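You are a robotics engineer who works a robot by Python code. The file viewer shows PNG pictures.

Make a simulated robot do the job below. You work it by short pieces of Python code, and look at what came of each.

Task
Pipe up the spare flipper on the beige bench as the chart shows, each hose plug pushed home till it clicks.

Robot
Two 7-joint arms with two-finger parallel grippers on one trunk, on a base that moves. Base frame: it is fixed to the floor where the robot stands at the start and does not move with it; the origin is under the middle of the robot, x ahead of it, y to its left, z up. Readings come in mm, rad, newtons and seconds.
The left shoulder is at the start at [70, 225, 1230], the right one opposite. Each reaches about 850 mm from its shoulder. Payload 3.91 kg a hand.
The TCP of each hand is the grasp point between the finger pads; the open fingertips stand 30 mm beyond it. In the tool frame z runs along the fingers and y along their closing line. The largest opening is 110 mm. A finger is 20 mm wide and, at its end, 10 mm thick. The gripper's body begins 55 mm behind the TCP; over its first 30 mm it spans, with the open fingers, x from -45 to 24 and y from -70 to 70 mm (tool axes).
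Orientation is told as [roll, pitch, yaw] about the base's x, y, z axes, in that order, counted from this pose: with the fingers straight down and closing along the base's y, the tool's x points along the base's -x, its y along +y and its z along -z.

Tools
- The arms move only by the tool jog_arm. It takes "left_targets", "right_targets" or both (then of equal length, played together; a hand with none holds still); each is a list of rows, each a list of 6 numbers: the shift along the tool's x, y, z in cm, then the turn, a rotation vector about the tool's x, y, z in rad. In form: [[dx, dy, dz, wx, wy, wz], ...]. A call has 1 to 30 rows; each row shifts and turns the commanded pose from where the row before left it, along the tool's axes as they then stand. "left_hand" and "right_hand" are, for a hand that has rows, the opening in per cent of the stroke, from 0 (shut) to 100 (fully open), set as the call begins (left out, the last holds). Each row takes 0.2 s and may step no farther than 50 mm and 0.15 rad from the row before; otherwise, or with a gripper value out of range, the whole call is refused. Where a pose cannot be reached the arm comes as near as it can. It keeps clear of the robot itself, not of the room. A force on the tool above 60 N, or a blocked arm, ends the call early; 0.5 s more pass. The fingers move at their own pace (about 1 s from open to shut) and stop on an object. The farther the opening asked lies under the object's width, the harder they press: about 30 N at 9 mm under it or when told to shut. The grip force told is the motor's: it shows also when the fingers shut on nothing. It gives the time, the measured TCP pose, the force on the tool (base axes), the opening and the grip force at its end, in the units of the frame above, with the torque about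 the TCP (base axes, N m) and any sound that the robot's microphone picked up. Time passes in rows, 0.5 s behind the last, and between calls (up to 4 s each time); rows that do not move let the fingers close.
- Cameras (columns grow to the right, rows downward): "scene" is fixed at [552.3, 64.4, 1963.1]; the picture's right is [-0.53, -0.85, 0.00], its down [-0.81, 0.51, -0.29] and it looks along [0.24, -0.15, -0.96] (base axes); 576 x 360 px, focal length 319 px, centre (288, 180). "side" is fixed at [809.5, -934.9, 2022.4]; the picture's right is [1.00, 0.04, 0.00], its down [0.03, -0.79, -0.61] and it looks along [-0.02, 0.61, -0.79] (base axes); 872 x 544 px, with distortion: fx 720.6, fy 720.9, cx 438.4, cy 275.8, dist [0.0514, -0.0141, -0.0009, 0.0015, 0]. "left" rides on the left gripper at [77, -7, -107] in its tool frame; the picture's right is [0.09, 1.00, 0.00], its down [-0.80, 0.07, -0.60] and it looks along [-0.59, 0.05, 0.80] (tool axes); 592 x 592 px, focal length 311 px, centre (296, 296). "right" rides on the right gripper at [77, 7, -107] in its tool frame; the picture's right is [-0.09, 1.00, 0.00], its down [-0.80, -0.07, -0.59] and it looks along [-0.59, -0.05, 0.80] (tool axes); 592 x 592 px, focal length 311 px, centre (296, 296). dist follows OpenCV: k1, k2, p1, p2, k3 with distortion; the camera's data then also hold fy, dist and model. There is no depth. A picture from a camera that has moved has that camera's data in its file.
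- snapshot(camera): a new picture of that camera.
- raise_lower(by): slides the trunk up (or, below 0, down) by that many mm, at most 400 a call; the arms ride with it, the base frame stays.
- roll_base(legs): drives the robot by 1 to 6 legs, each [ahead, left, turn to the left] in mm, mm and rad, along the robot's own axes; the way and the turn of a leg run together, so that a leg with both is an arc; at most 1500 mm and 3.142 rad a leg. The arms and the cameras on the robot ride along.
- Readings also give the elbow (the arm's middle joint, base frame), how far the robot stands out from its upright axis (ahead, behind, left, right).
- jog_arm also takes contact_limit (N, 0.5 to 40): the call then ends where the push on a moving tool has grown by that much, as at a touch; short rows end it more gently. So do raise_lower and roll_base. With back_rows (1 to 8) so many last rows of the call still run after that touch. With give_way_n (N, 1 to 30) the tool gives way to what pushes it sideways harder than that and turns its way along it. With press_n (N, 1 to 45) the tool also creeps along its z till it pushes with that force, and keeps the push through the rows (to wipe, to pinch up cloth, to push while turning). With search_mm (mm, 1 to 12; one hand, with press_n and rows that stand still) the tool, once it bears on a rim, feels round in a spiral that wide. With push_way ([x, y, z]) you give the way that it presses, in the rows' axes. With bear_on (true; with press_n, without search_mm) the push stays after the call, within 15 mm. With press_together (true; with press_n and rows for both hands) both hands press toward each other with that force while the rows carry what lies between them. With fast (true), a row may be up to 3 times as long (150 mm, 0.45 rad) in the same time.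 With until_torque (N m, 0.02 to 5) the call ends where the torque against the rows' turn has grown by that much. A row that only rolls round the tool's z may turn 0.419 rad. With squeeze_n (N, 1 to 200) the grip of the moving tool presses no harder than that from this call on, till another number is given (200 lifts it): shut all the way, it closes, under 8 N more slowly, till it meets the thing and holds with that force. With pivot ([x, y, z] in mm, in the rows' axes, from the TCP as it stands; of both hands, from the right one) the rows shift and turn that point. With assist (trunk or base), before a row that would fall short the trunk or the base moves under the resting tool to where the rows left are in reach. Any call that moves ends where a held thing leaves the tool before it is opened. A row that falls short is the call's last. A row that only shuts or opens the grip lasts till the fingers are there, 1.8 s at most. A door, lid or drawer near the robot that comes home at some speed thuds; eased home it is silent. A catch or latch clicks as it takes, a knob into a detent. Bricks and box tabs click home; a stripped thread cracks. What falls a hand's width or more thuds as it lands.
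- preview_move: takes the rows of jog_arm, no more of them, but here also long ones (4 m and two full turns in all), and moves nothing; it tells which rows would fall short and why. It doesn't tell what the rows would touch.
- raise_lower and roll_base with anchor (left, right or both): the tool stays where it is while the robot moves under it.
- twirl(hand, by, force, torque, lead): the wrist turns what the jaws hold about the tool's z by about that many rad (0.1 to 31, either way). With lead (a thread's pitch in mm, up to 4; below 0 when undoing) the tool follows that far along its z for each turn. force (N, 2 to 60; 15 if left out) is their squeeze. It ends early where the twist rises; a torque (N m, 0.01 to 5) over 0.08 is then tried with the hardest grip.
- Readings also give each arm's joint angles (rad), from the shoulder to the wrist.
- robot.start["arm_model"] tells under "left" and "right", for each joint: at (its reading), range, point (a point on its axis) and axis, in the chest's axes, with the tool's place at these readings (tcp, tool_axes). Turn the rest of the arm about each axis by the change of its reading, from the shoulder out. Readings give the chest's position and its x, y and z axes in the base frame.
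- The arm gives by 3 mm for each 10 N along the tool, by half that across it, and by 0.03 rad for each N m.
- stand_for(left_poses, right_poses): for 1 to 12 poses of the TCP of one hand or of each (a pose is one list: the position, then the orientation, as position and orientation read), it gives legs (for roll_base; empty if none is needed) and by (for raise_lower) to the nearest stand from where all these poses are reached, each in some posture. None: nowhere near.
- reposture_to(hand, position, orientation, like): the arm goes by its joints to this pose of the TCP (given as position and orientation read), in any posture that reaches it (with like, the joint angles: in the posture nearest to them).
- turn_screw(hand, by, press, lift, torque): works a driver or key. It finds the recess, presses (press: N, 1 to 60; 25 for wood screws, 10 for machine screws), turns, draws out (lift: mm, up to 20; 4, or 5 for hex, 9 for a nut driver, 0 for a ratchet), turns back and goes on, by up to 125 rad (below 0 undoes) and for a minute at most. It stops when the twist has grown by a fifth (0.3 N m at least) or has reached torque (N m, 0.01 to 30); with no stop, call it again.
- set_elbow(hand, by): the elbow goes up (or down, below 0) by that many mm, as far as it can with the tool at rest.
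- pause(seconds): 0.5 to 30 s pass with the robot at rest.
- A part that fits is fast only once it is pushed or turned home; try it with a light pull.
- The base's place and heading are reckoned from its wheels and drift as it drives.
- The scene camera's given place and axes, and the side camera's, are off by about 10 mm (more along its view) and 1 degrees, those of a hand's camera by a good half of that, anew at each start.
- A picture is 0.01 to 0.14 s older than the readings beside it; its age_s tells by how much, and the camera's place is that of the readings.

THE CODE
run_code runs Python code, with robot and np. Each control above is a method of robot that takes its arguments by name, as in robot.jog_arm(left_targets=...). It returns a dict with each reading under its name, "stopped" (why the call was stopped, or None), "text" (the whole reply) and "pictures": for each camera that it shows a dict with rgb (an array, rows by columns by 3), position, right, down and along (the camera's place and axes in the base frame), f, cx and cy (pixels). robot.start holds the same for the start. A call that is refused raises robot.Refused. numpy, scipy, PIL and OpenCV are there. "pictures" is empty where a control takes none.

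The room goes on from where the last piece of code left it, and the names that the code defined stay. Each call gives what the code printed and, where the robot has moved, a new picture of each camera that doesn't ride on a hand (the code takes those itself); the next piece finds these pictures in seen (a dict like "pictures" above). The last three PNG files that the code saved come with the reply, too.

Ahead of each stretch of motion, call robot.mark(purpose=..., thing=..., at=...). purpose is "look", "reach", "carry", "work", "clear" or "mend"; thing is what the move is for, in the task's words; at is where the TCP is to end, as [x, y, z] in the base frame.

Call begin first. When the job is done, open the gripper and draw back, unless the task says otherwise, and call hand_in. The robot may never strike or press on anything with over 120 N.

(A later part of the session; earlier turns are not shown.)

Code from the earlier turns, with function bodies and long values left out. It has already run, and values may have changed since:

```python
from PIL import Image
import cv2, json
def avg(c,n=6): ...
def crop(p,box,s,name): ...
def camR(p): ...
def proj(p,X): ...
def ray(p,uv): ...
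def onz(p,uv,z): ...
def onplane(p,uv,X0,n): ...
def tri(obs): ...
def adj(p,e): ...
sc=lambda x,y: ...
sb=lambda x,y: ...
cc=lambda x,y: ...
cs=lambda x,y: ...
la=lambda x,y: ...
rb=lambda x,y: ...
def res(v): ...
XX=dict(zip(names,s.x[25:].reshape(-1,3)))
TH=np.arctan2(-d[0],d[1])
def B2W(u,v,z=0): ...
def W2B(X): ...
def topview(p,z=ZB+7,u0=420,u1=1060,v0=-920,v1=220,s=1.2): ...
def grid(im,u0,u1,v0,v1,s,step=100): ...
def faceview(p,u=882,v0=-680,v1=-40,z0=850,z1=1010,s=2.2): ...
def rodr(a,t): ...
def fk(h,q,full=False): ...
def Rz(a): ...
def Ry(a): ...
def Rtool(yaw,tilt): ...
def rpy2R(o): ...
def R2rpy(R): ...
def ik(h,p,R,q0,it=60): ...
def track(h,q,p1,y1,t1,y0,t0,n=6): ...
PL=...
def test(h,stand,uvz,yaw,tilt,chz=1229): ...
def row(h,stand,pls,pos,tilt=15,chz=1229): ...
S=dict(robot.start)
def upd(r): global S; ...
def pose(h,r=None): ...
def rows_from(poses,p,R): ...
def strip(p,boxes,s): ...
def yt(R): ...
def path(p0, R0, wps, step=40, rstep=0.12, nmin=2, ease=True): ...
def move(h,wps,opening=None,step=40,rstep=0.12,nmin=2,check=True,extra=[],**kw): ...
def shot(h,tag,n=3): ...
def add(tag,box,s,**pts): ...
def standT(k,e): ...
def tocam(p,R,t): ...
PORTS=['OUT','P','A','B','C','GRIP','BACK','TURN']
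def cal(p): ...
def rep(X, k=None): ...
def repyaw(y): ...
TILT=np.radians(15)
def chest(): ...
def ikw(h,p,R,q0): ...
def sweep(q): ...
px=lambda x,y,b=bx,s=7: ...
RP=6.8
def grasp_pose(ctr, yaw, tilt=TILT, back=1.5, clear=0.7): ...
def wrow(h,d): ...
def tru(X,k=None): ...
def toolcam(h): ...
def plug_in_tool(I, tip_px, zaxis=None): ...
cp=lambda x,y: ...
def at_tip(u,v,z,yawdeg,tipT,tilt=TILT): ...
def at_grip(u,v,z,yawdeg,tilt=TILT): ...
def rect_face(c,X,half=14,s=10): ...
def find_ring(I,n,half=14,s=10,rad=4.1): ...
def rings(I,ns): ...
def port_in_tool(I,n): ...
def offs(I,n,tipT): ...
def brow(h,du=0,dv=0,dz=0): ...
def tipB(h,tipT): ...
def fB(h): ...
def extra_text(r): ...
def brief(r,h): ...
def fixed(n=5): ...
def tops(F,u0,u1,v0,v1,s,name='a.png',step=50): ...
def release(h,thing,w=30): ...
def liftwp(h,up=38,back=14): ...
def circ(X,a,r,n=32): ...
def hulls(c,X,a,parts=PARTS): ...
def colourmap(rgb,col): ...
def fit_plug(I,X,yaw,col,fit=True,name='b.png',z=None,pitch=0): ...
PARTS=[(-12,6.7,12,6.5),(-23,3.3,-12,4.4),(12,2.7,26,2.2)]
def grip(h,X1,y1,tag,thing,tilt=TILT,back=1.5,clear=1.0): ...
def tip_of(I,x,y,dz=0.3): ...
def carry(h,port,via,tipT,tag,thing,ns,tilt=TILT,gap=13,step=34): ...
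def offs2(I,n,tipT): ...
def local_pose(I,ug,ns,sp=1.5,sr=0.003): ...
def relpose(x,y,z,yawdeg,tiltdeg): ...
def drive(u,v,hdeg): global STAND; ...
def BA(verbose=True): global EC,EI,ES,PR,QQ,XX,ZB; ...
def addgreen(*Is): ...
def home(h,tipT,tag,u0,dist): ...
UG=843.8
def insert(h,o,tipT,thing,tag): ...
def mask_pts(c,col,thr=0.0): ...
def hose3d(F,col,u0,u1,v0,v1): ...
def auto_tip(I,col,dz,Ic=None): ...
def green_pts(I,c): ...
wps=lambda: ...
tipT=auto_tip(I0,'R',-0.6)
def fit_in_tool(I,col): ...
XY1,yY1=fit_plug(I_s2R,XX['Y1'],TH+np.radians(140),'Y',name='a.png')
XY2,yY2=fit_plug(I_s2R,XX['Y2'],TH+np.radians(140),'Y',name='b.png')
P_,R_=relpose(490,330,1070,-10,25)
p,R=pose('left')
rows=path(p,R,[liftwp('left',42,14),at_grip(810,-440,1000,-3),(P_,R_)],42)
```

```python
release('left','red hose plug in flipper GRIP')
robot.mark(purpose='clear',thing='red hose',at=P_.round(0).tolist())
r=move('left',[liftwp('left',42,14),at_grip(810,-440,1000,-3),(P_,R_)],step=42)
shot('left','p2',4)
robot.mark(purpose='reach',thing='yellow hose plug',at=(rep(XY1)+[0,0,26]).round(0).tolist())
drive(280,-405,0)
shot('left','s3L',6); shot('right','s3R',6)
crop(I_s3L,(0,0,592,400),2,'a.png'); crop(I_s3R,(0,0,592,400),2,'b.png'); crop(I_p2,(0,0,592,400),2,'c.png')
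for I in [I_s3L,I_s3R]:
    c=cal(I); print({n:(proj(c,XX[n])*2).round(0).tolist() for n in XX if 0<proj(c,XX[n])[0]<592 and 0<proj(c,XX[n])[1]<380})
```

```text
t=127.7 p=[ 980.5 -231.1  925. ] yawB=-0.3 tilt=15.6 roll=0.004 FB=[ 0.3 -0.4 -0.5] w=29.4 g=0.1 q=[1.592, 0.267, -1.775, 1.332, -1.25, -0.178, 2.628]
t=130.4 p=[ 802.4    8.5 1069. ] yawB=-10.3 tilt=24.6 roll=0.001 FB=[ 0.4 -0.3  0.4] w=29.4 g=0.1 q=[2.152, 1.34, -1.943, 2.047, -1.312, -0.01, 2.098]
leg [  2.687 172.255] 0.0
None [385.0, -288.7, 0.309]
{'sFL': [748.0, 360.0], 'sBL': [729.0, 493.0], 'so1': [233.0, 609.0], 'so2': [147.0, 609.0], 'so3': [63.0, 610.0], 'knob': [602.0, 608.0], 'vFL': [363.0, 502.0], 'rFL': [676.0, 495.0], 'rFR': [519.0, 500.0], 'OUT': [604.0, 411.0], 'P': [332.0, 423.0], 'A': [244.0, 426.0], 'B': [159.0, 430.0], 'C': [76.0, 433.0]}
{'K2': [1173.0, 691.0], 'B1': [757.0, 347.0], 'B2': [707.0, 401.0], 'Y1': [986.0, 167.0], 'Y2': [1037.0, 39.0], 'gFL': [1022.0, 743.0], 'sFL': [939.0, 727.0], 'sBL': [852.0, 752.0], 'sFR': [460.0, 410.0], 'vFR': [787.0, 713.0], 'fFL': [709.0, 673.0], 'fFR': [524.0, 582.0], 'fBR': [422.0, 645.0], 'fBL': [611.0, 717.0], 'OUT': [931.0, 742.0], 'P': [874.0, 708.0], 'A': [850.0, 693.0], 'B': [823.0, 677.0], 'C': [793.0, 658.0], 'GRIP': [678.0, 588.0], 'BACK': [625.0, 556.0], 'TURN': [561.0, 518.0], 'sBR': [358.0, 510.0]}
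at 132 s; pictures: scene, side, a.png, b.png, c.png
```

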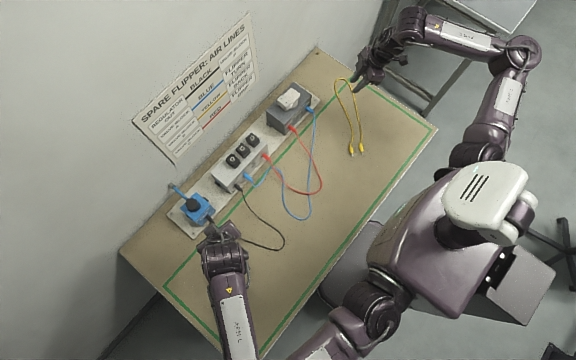

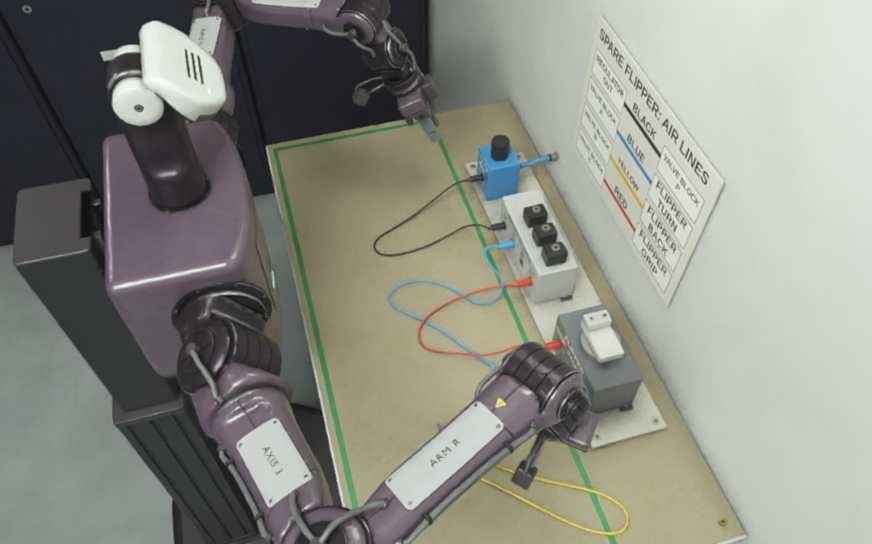

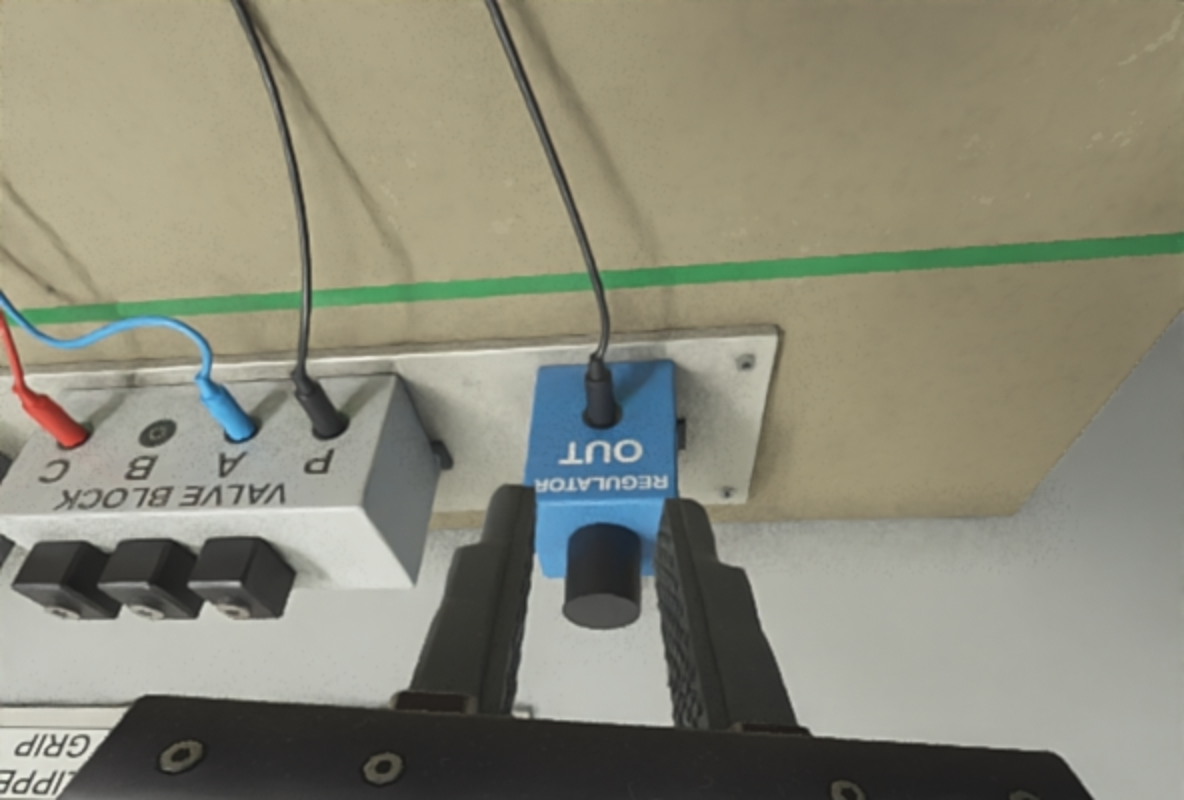

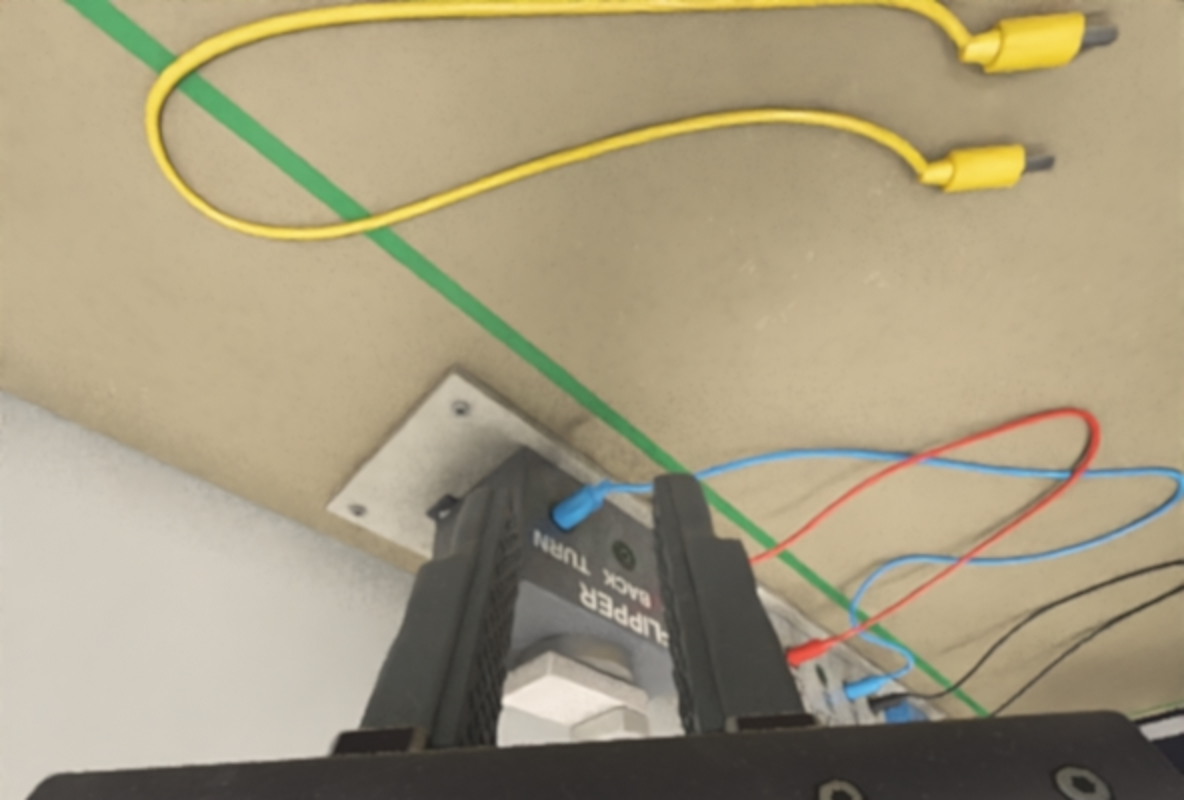

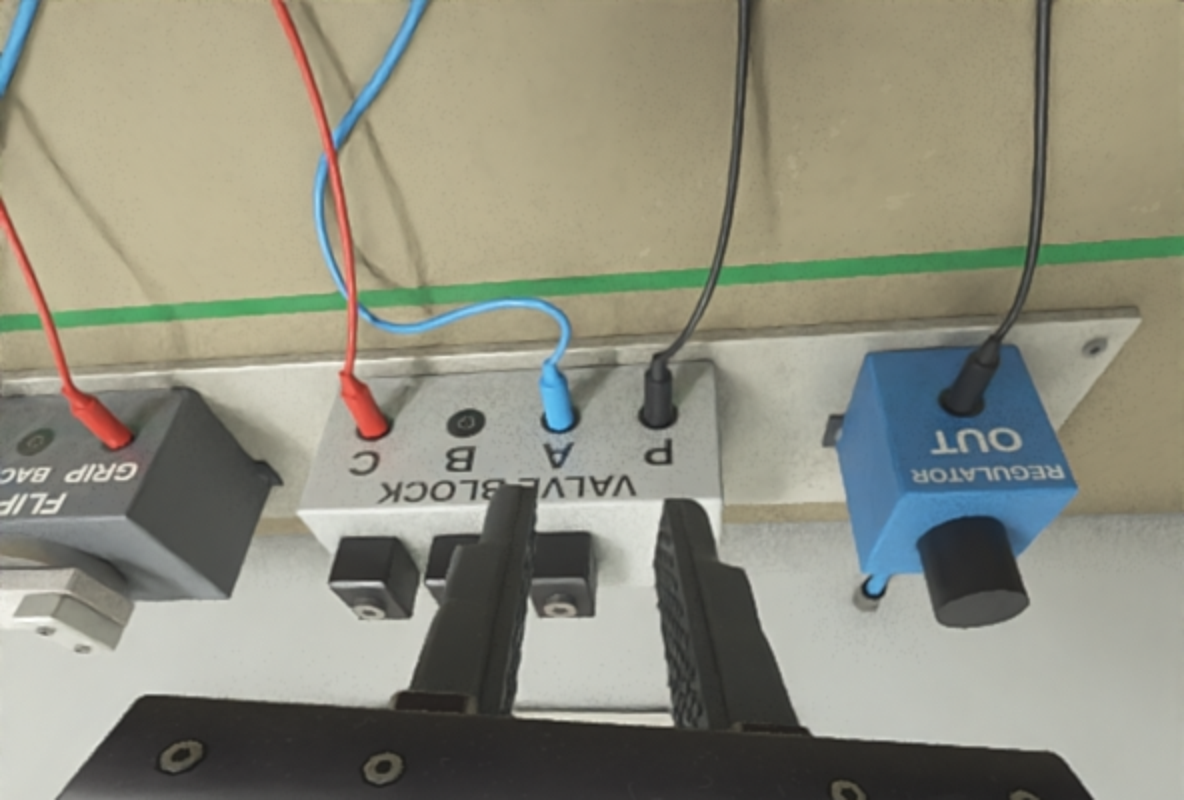

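```python
add('s3L',(0,0),2,sFL=(745,362),sBL=(727,494),knob=(601,611),B=(157,432),so2=(146,611),so1=(232,611),vFL=(360,505))
add('s3R',(0,0),2,sFR=(460,408),sBR=(357,511),BACK=(624,554),Y1=(985,168),Y2=(1038,42))
add('p2',(0,0),2,sFL=(1095,347),knob=(981,608),B=(465,423),BACK=(35,441),so3=(368,611),so1=(560,609),vFR=(299,512))
addgreen(I_s3L,I_s3R,I_p2); BA()
X1,y1=fit_plug(I_s3R,XX['Y1'],yY1,'Y',name='a.png')
pg,Rg=grasp_pose(X1,y1)
robot.mark(purpose='reach',thing='yellow hose plug',at=pg.round(0).tolist())
r=move('right',[(pg+[0,0,62]-Rg[:,2]*15,Rg),(pg+[0,0,26],Rg)],step=40,rstep=0.13)
shot('right','y1a',4); X1,y1=fit_plug(I_y1a,X1,y1,'Y')
```

```text
s3L 58; s3R 65; p2 51; cost 85.2 ZB 848.44 PR 6.87
{'left': [-0.9854, -2.4797, 2.3173, 0.0025, -0.0015, -0.0046], 'right': [0.6883, -2.288, 13.1131, -0.002, 0.0053, 0.0001]}
{1: array([ 2.231, -3.184,  0.014]), 2: array([ 9.731, -6.165,  0.013]), 3: array([ 7.275, -6.871,  0.014]), 0: array([0., 0., 0.])}
  resid B2 [('side', [0.4, 1.7])]
  resid Y1 [('scene', [0.4, 1.5])]
  resid Y2 [('scene', [0.1, 1.6])]
  resid gFL [('side', [-1.5, -1.4])]
  resid knob [('side', [-0.2, 1.6])]
  resid GRIP [('side', [0.5, 2.3])]
left [[0.1, 0.4], [-0.2, 0.9], [0.5, 0.0], [-0.5, -0.3], [1.0, 0.4], [-0.9, -0.4]]
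right [[-0.2, 0.1], [0.4, -1.0], [0.0, 0.0], [0.0, -0.3], [1.2, -0.0], [-1.6, 0.5]]
{'OUT': [884.1, -91.1, 897.6], 'P': [884.1, -235.8, 897.7], 'A': [884.0, -285.8, 897.7], 'B': [884.0, -335.9, 897.6], 'C': [884.0, -385.8, 897.7], 'GRIP': [884.1, -534.1, 897.6], 'BACK': [884.0, -586.2, 897.7], 'TURN': [884.1, -638.3, 897.6], 'gFL': [844.5, 172.5, 847.9], 'gFR': [843.6, -894.3, 848.2]}
plug [ 653.8 -626.2  855.2] yawB 138.2 box (412, 3, 572, 163)
t=136.6 p=[ 819.4 -388.   906.9] yawB=137.9 tilt=14.9 roll=0.002 FB=[ 0.5 -0.6 -0.5] w=30.2 g=0.1 q=[1.85, 0.993, -2.152, 1.997, -1.162, 0.255, 0.126]
plug [ 652.4 -626.9  855.2] yawB 138.6 box (212, 152, 372, 312)
at 137 s; pictures: scene, side, a.png, b.png
```

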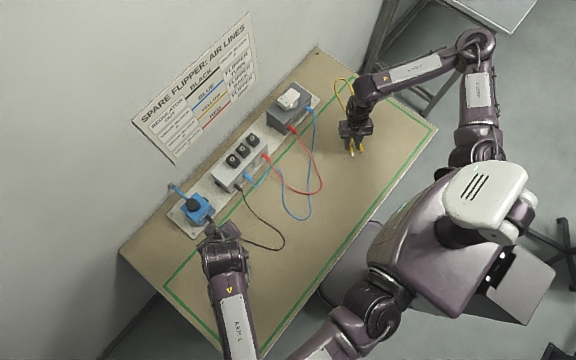

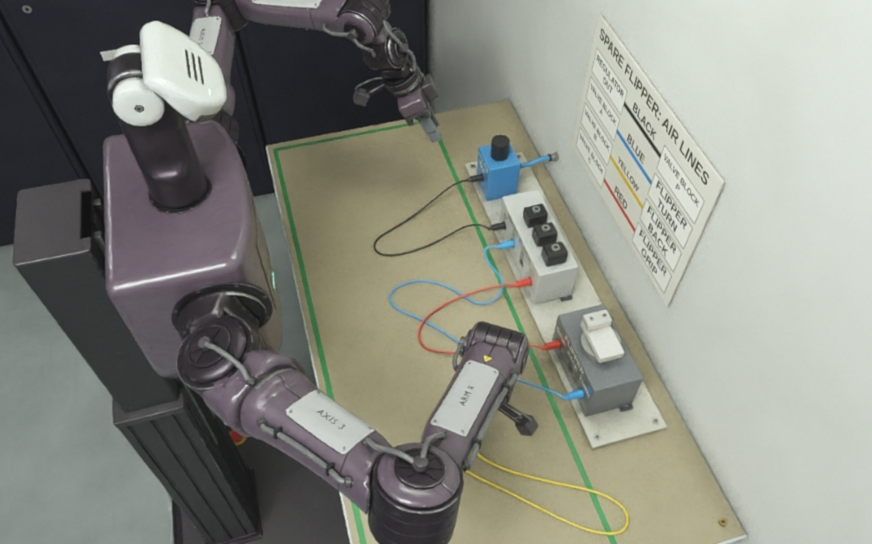

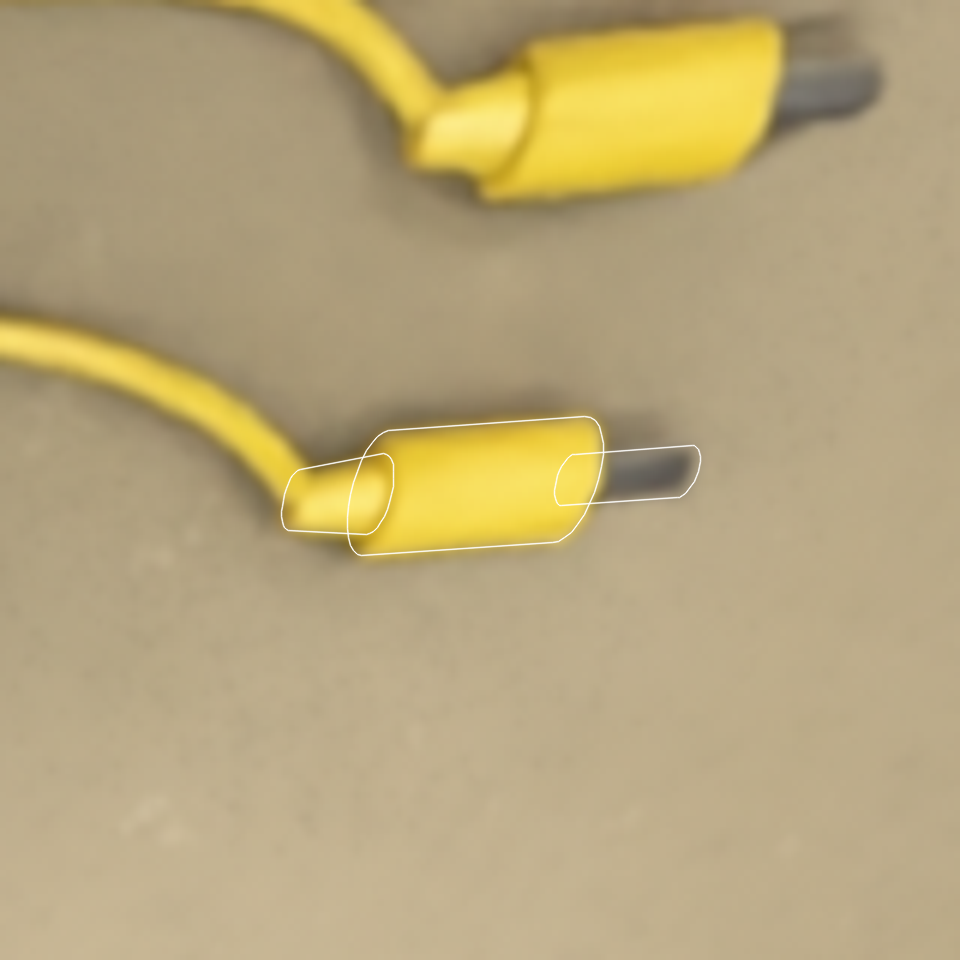

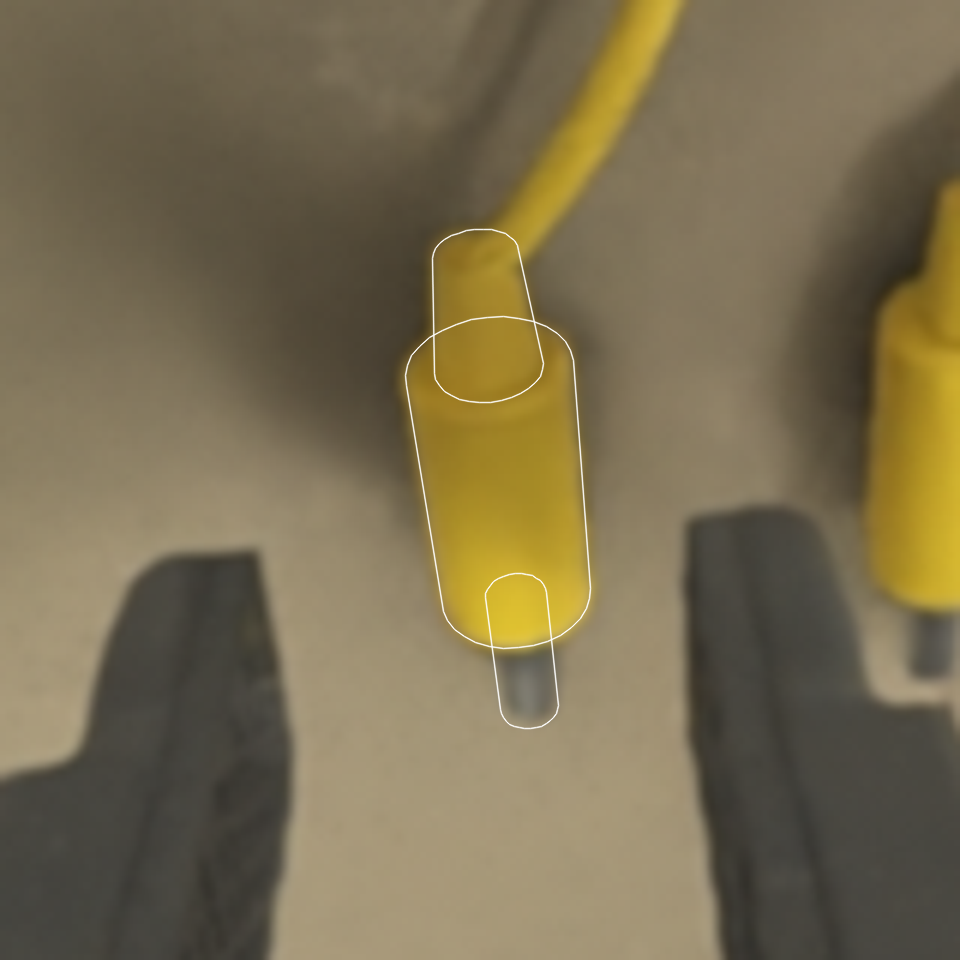

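```python
I0=grip('right',X1,y1,'y1b','yellow hose plug',back=1.5,clear=1.2); crop(I0,(206,180,386,350),7,'g.png')
assert 11.5<S['right_width']<14
tipT=auto_tip(I0,'Y',0.0); print(tipT); assert -34<tipT[0]<-22
I=carry('right','BACK',[at_grip(655,-622,890,132),at_grip(690,-598,925,88),at_grip(765,-586,930,30),at_grip(824,-586,908,2)],tipT,'y1c','yellow hose plug to flipper BACK',['BACK'],gap=11,step=34)
addgreen(I); local_pose(I,UG,PORTS); o=offs(I,'BACK',tipT); print(o)
```

```text
t=137.9 p=[ 816.5 -387.9  881.4] yawB=139.0 tilt=15.1 roll=0.004 FB=[ 0.  -0.6  1.3] w=30.6 g=0.1 q=[1.813, 0.962, -2.197, 1.967, -1.101, 0.229, 0.101]
t=139.1 p=[ 818.1 -389.6  881.1] yawB=138.9 tilt=15.1 roll=-0.004 FB=[-0.3 -0.7  2. ] w=12.5 g=30.2 q=[1.813, 0.97, -2.197, 1.97, -1.098, 0.223, 0.096]
wanted [ 817.214 -388.879  881.204] mean z 881.25
front 814 tip px 633 867
[-30.079  -0.796  35.079]
t=144.4 p=[ 968.9 -289.7  922.8] yawB=-0.0 tilt=14.6 roll=0.0 FB=[-1.1  0.5 -0.6] w=12.5 g=29.6 q=[1.686, 0.681, -1.888, 1.653, -1.173, -0.145, 2.532]
BACK [295.8 317.7] 0.9 [ 0.  -2.  -1.9]
y1c 30; n 30 cam shift [0.66 1.72 1.2 ] rot [-0.001  0.001  0.   ] cost 1.3
port in tool [-42.062  -2.161  37.922] normal [-0.968  0.001  0.253]
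[12.311 -1.38   0.28 ]
at 144 s; pictures: scene, side, b.png, a.png, c.png
```

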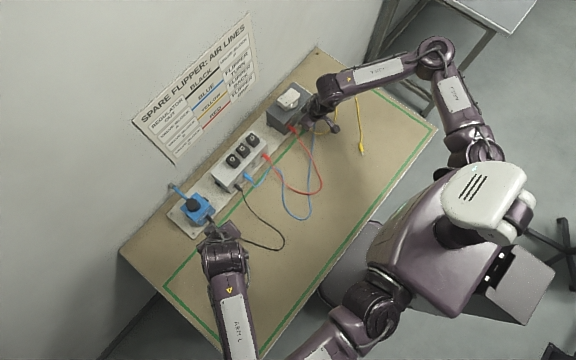

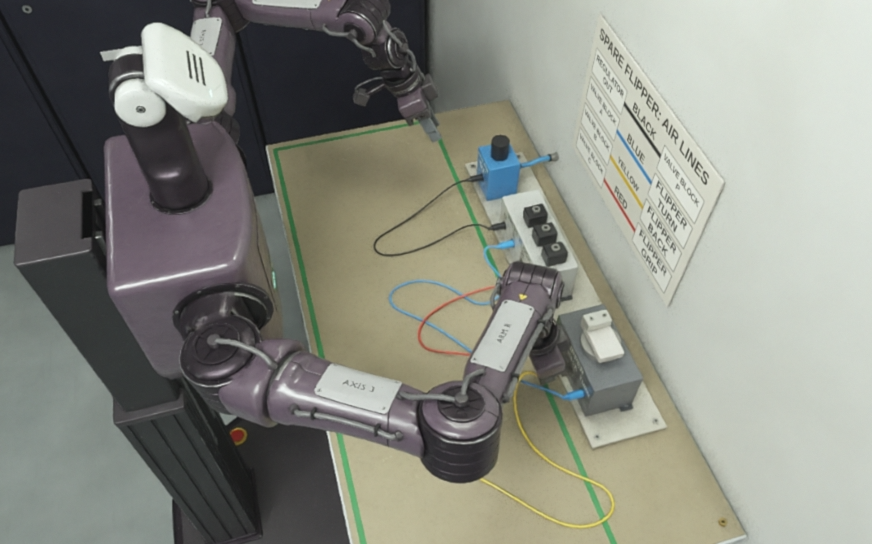

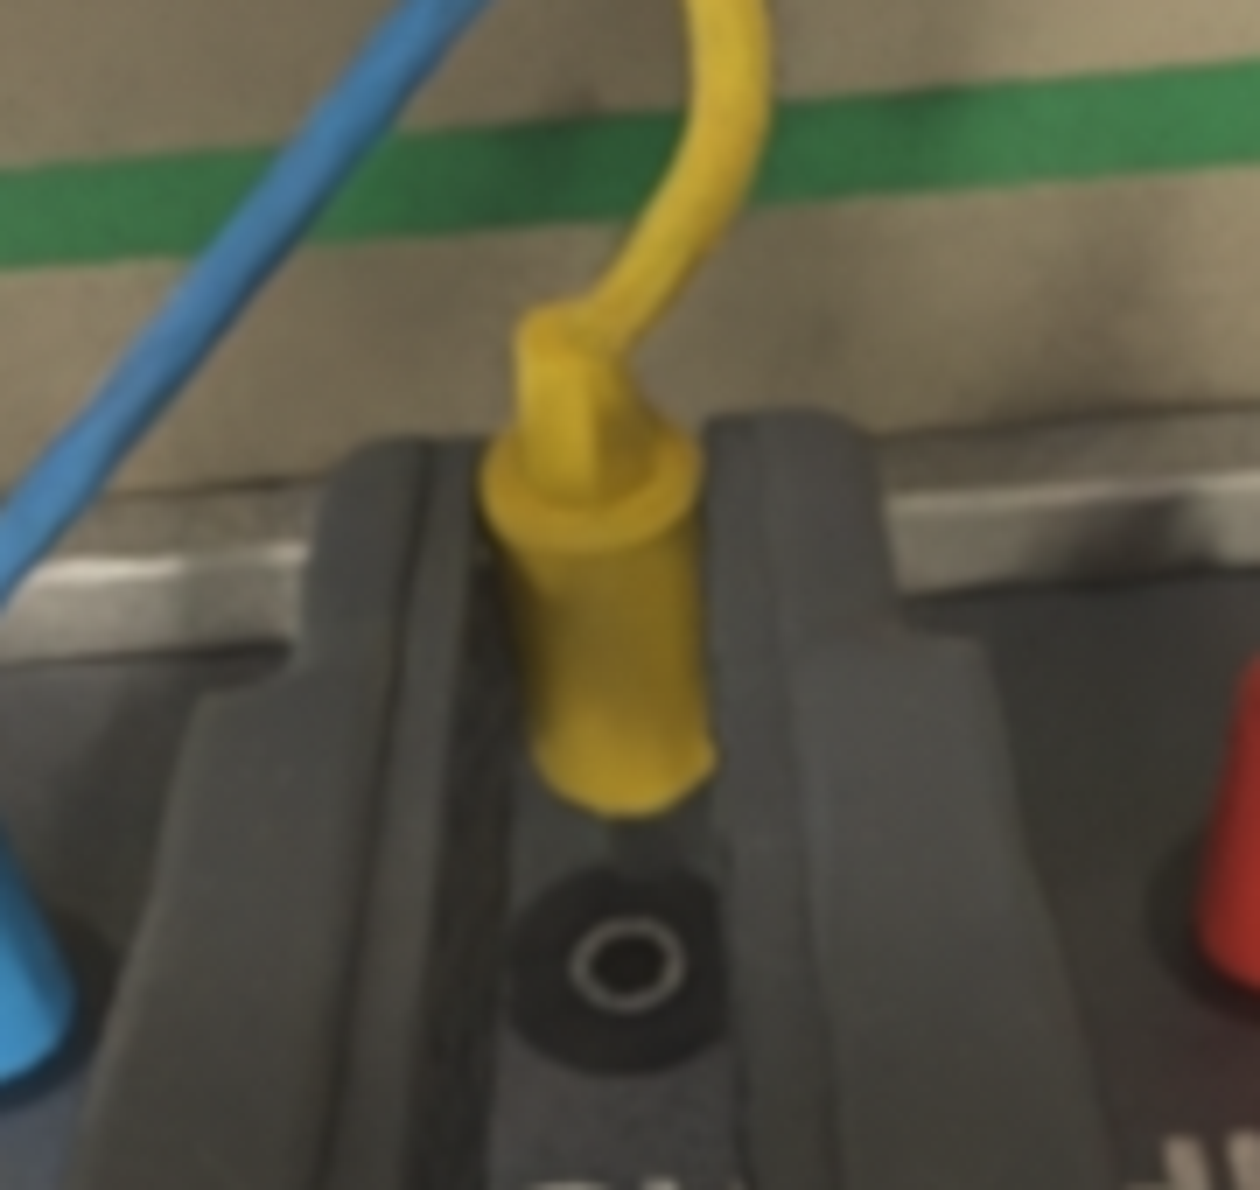

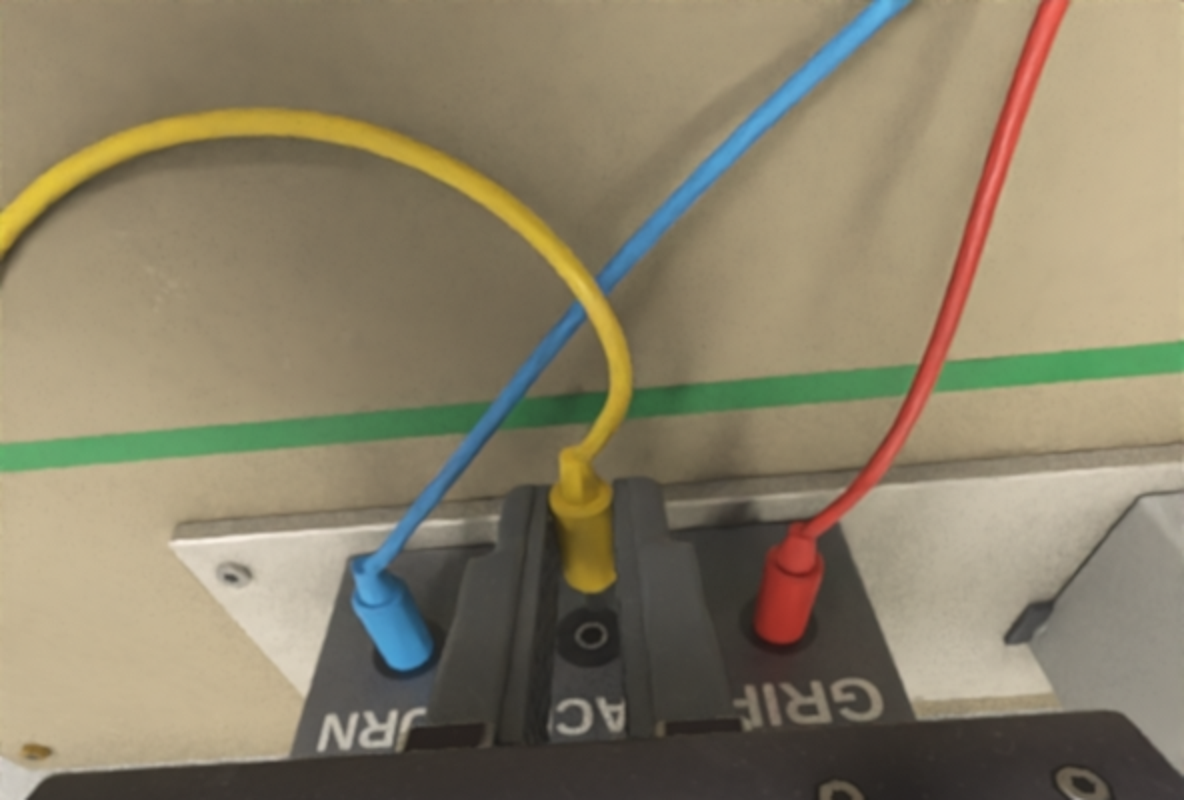

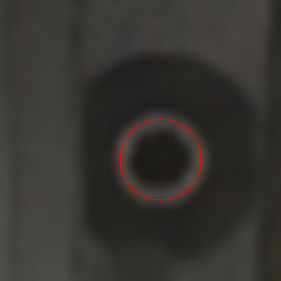

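```python
crop(I_y1b,(206,180,386,350),7,'b.png')
tipT=tip_of(I_y1b,635,870,-1.15); o=offs(I_y1c,'BACK',tipT); print(tipT,o)
for I,n,tt in [(I_k2e,'P',plug_in_tool(I_k2d,cp(632,838),848.4+RP+0.25)[0]),(I_k1c,'OUT',tip_of(I_k1b,632,856))]:
    local_pose(I,UG,PORTS); print(n,offs(I,n,tt))
```

```text
port in tool [-42.062  -2.161  37.922] normal [-0.968  0.001  0.253]
[-29.263  -0.575  33.668] [13.457 -1.604 -0.88 ]
n 38 cam shift [0.07 0.07 1.8 ] rot [-0.     0.001  0.   ] cost 1.4
port in tool [-42.809  -0.466  39.223] normal [-0.966  0.003  0.259]
P [15.999  0.123  0.043]
n 38 cam shift [-1.79  0.05 -0.62] rot [ 0.001  0.    -0.001] cost 1.2
port in tool [-44.832   0.522  37.802] normal [-0.967  0.002  0.254]
OUT [15.97   1.258  1.4  ]
at 144 s; pictures: b.png
```

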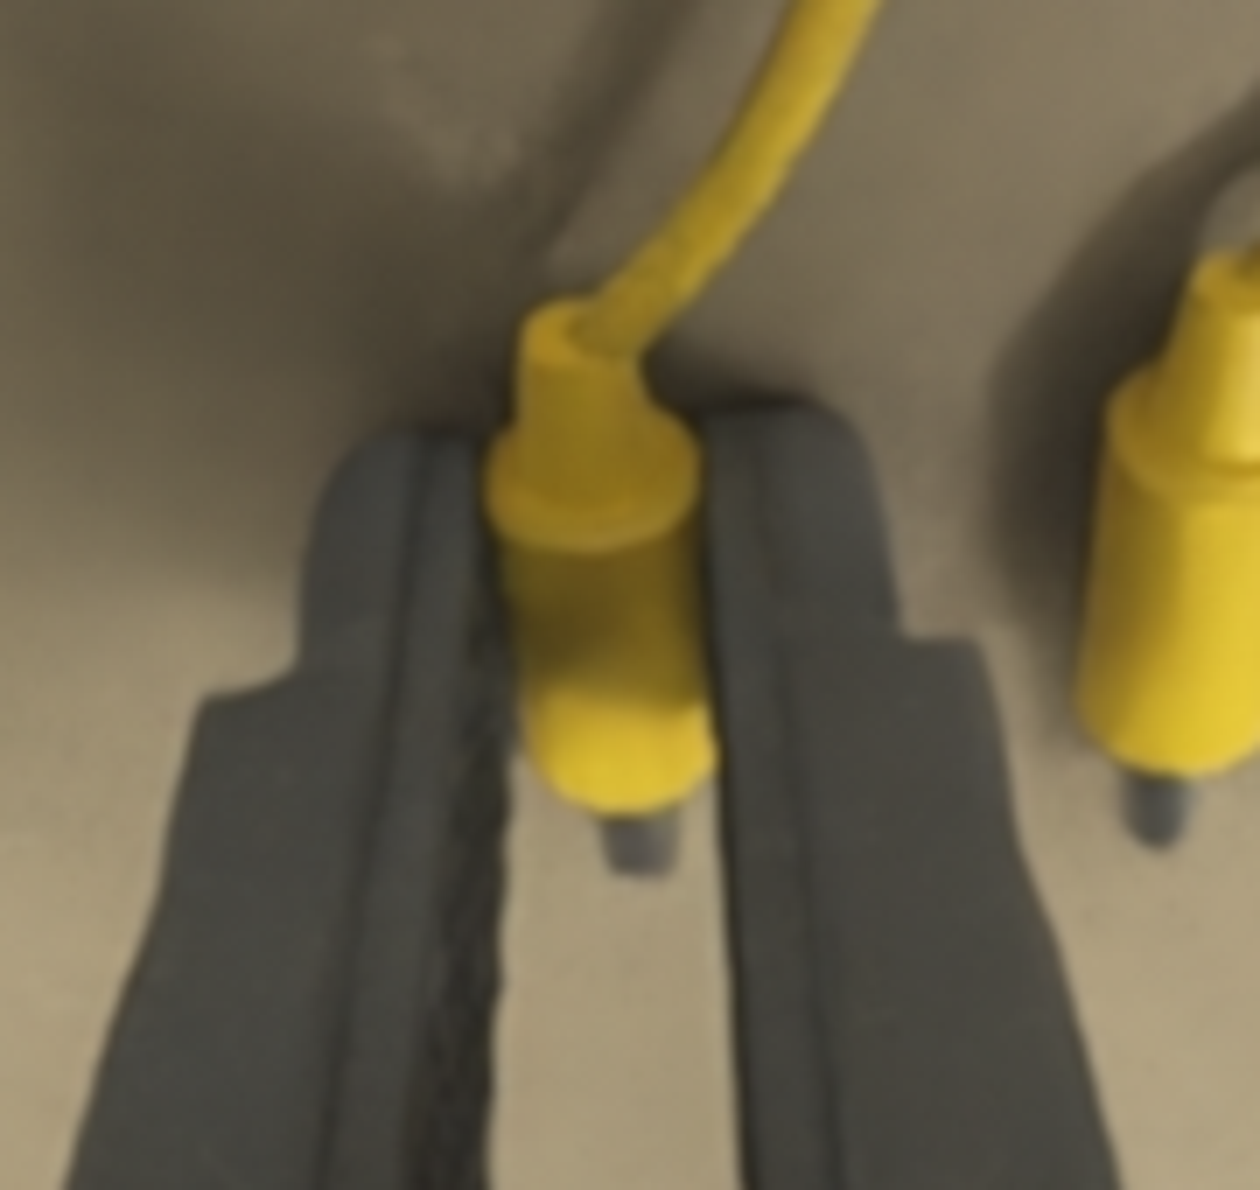

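```python
print(insert('right',np.array([13.6,-1.8,-0.2]),tipT,'yellow hose plug into flipper BACK','y1d'))
F=fixed(); tops(F,540,700,-740,-580,4.2)
```

```text
t=146.1 p=[ 989.9 -286.2  925.2] yawB=-0.0 tilt=14.5 roll=-0.002 FB=[-4.5 -0.7  1.5] w=12.5 g=29.8 q=[1.682, 0.635, -1.901, 1.55, -1.154, -0.106, 2.484]
depth 7.41485777102721 [21.015 -3.148  2.328]
t=147.7 p=[ 996.4 -284.4  925.1] yawB=0.1 tilt=13.5 roll=-0.002 FB=[-24.3  -0.6   4.8] w=12.5 g=29.6 q=[1.674, 0.599, -1.899, 1.477, -1.162, -0.072, 2.447]
  >> heard: snap
depth 13.694482226284435
t=149.1 p=[ 995.7 -284.1  924.6] yawB=-0.2 tilt=15.2 roll=0.0 FB=[ 9.  -0.7 -0.5] w=12.5 g=29.2 q=[1.676, 0.639, -1.89, 1.548, -1.148, -0.124, 2.478]
after pull: depth 13.902905178240417
True
at 149 s; pictures: scene, side, b.png, a.png
```

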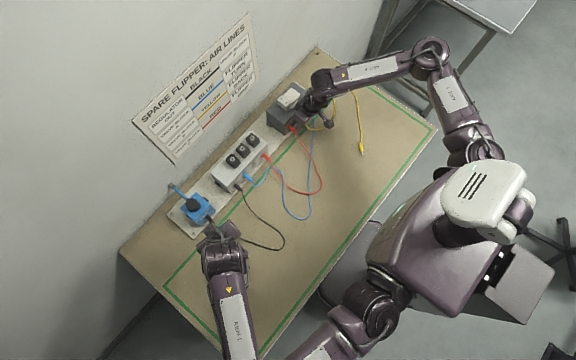

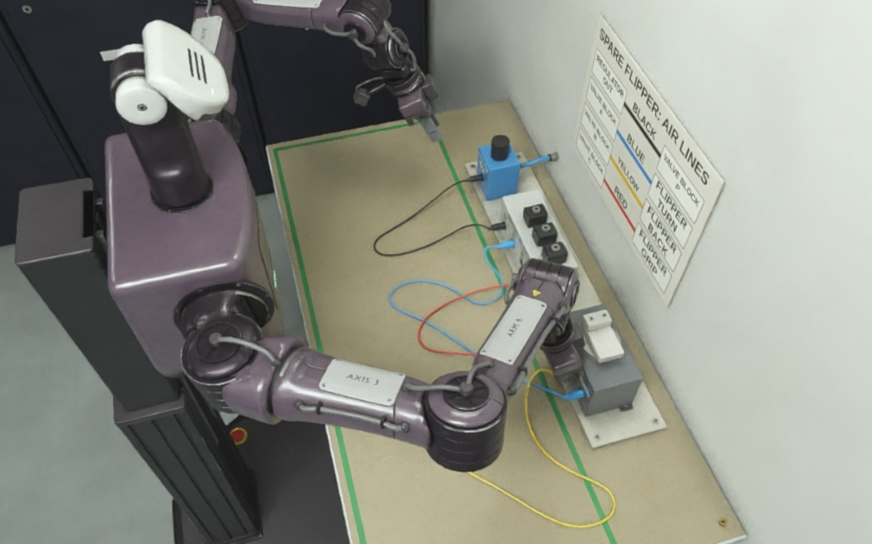

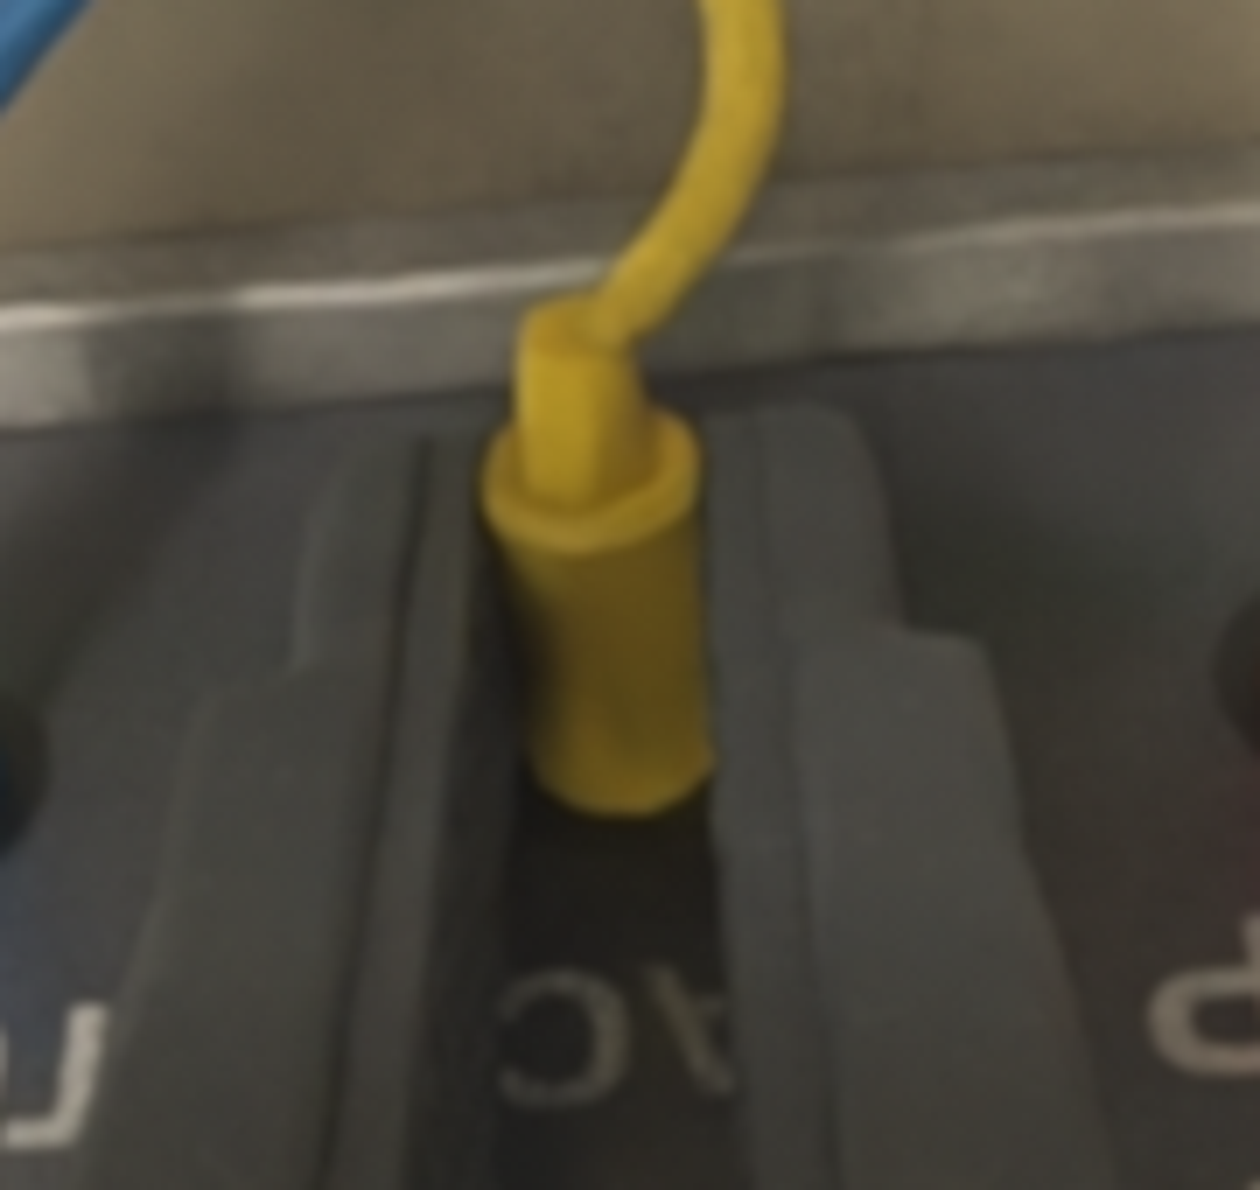

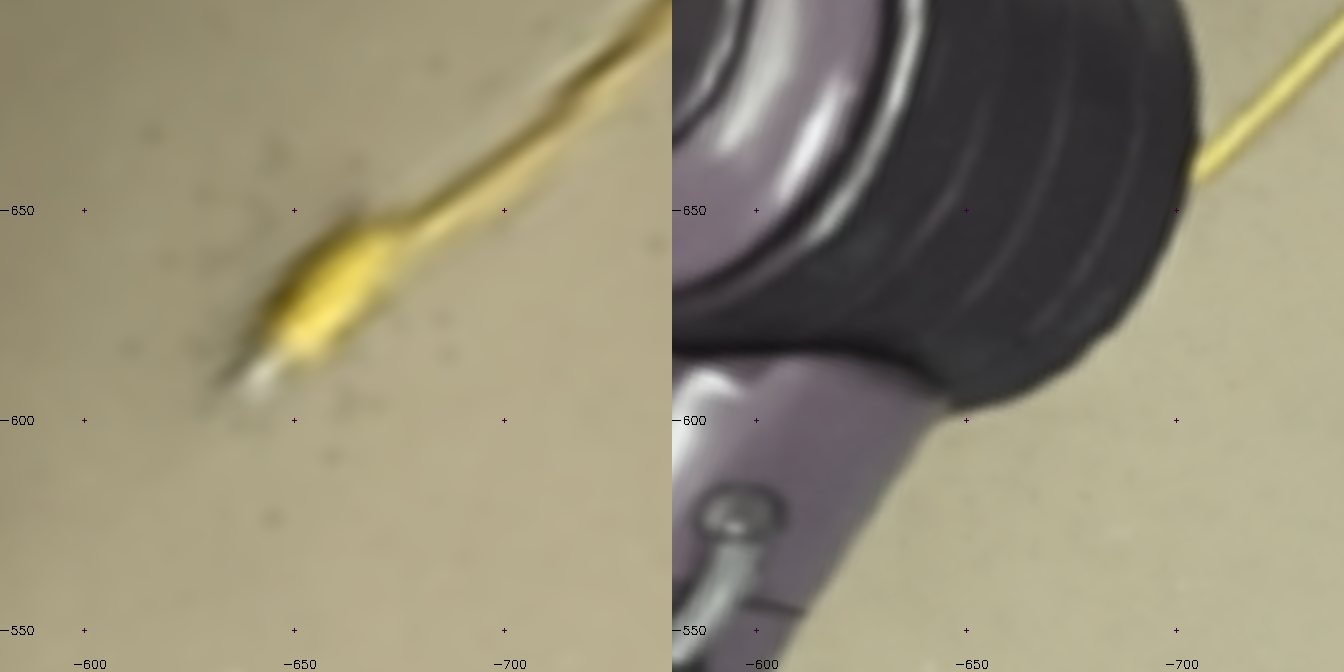

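```python
X1,y1=fit_plug(I_y1a,XX['Y2'],yY2,'Y',name='a.png')
pg,Rg=grasp_pose(X1,y1)
wps=lambda:[liftwp('right',42,14),at_grip(735,-620,945,62),(pg+[0,0,50]-Rg[:,2]*8,Rg),(pg+[0,0,26],Rg)]
p,R=pose('right'); t=robot.preview_move(right_targets=path(p,R,wps(),42,0.135))['text']; print(t); assert 'short' not in t
release('right','yellow hose plug in flipper BACK')
robot.mark(purpose='reach',thing='second yellow hose plug',at=pg.round(0).tolist())
r=move('right',wps(),step=42,rstep=0.135)
shot('right','y2a',4); X1,y1=fit_plug(I_y2a,X1,y1,'Y')
```

```text
plug [ 627.4 -655.9  855.2] yawB 138.9 box (288, 147, 448, 307)
every row is in reach
t=151.5 p=[ 995.1 -283.4  923.6] yawB=-0.2 tilt=15.2 roll=0.0 FB=[-0.1 -0.4 -0.3] w=29.8 g=0.0 q=[1.67, 0.635, -1.888, 1.538, -1.15, -0.122, 2.473]
t=157.0 p=[ 798.9 -426.3  908. ] yawB=139.1 tilt=15.2 roll=0.005 FB=[-0.  -0.4 -0.4] w=29.8 g=0.0 q=[1.826, 1.157, -2.107, 2.079, -1.253, 0.209, 0.03]
plug [ 625.7 -655.3  855.2] yawB 138.7 box (202, 145, 362, 305)
at 157 s; pictures: scene, side, a.png, b.png
```

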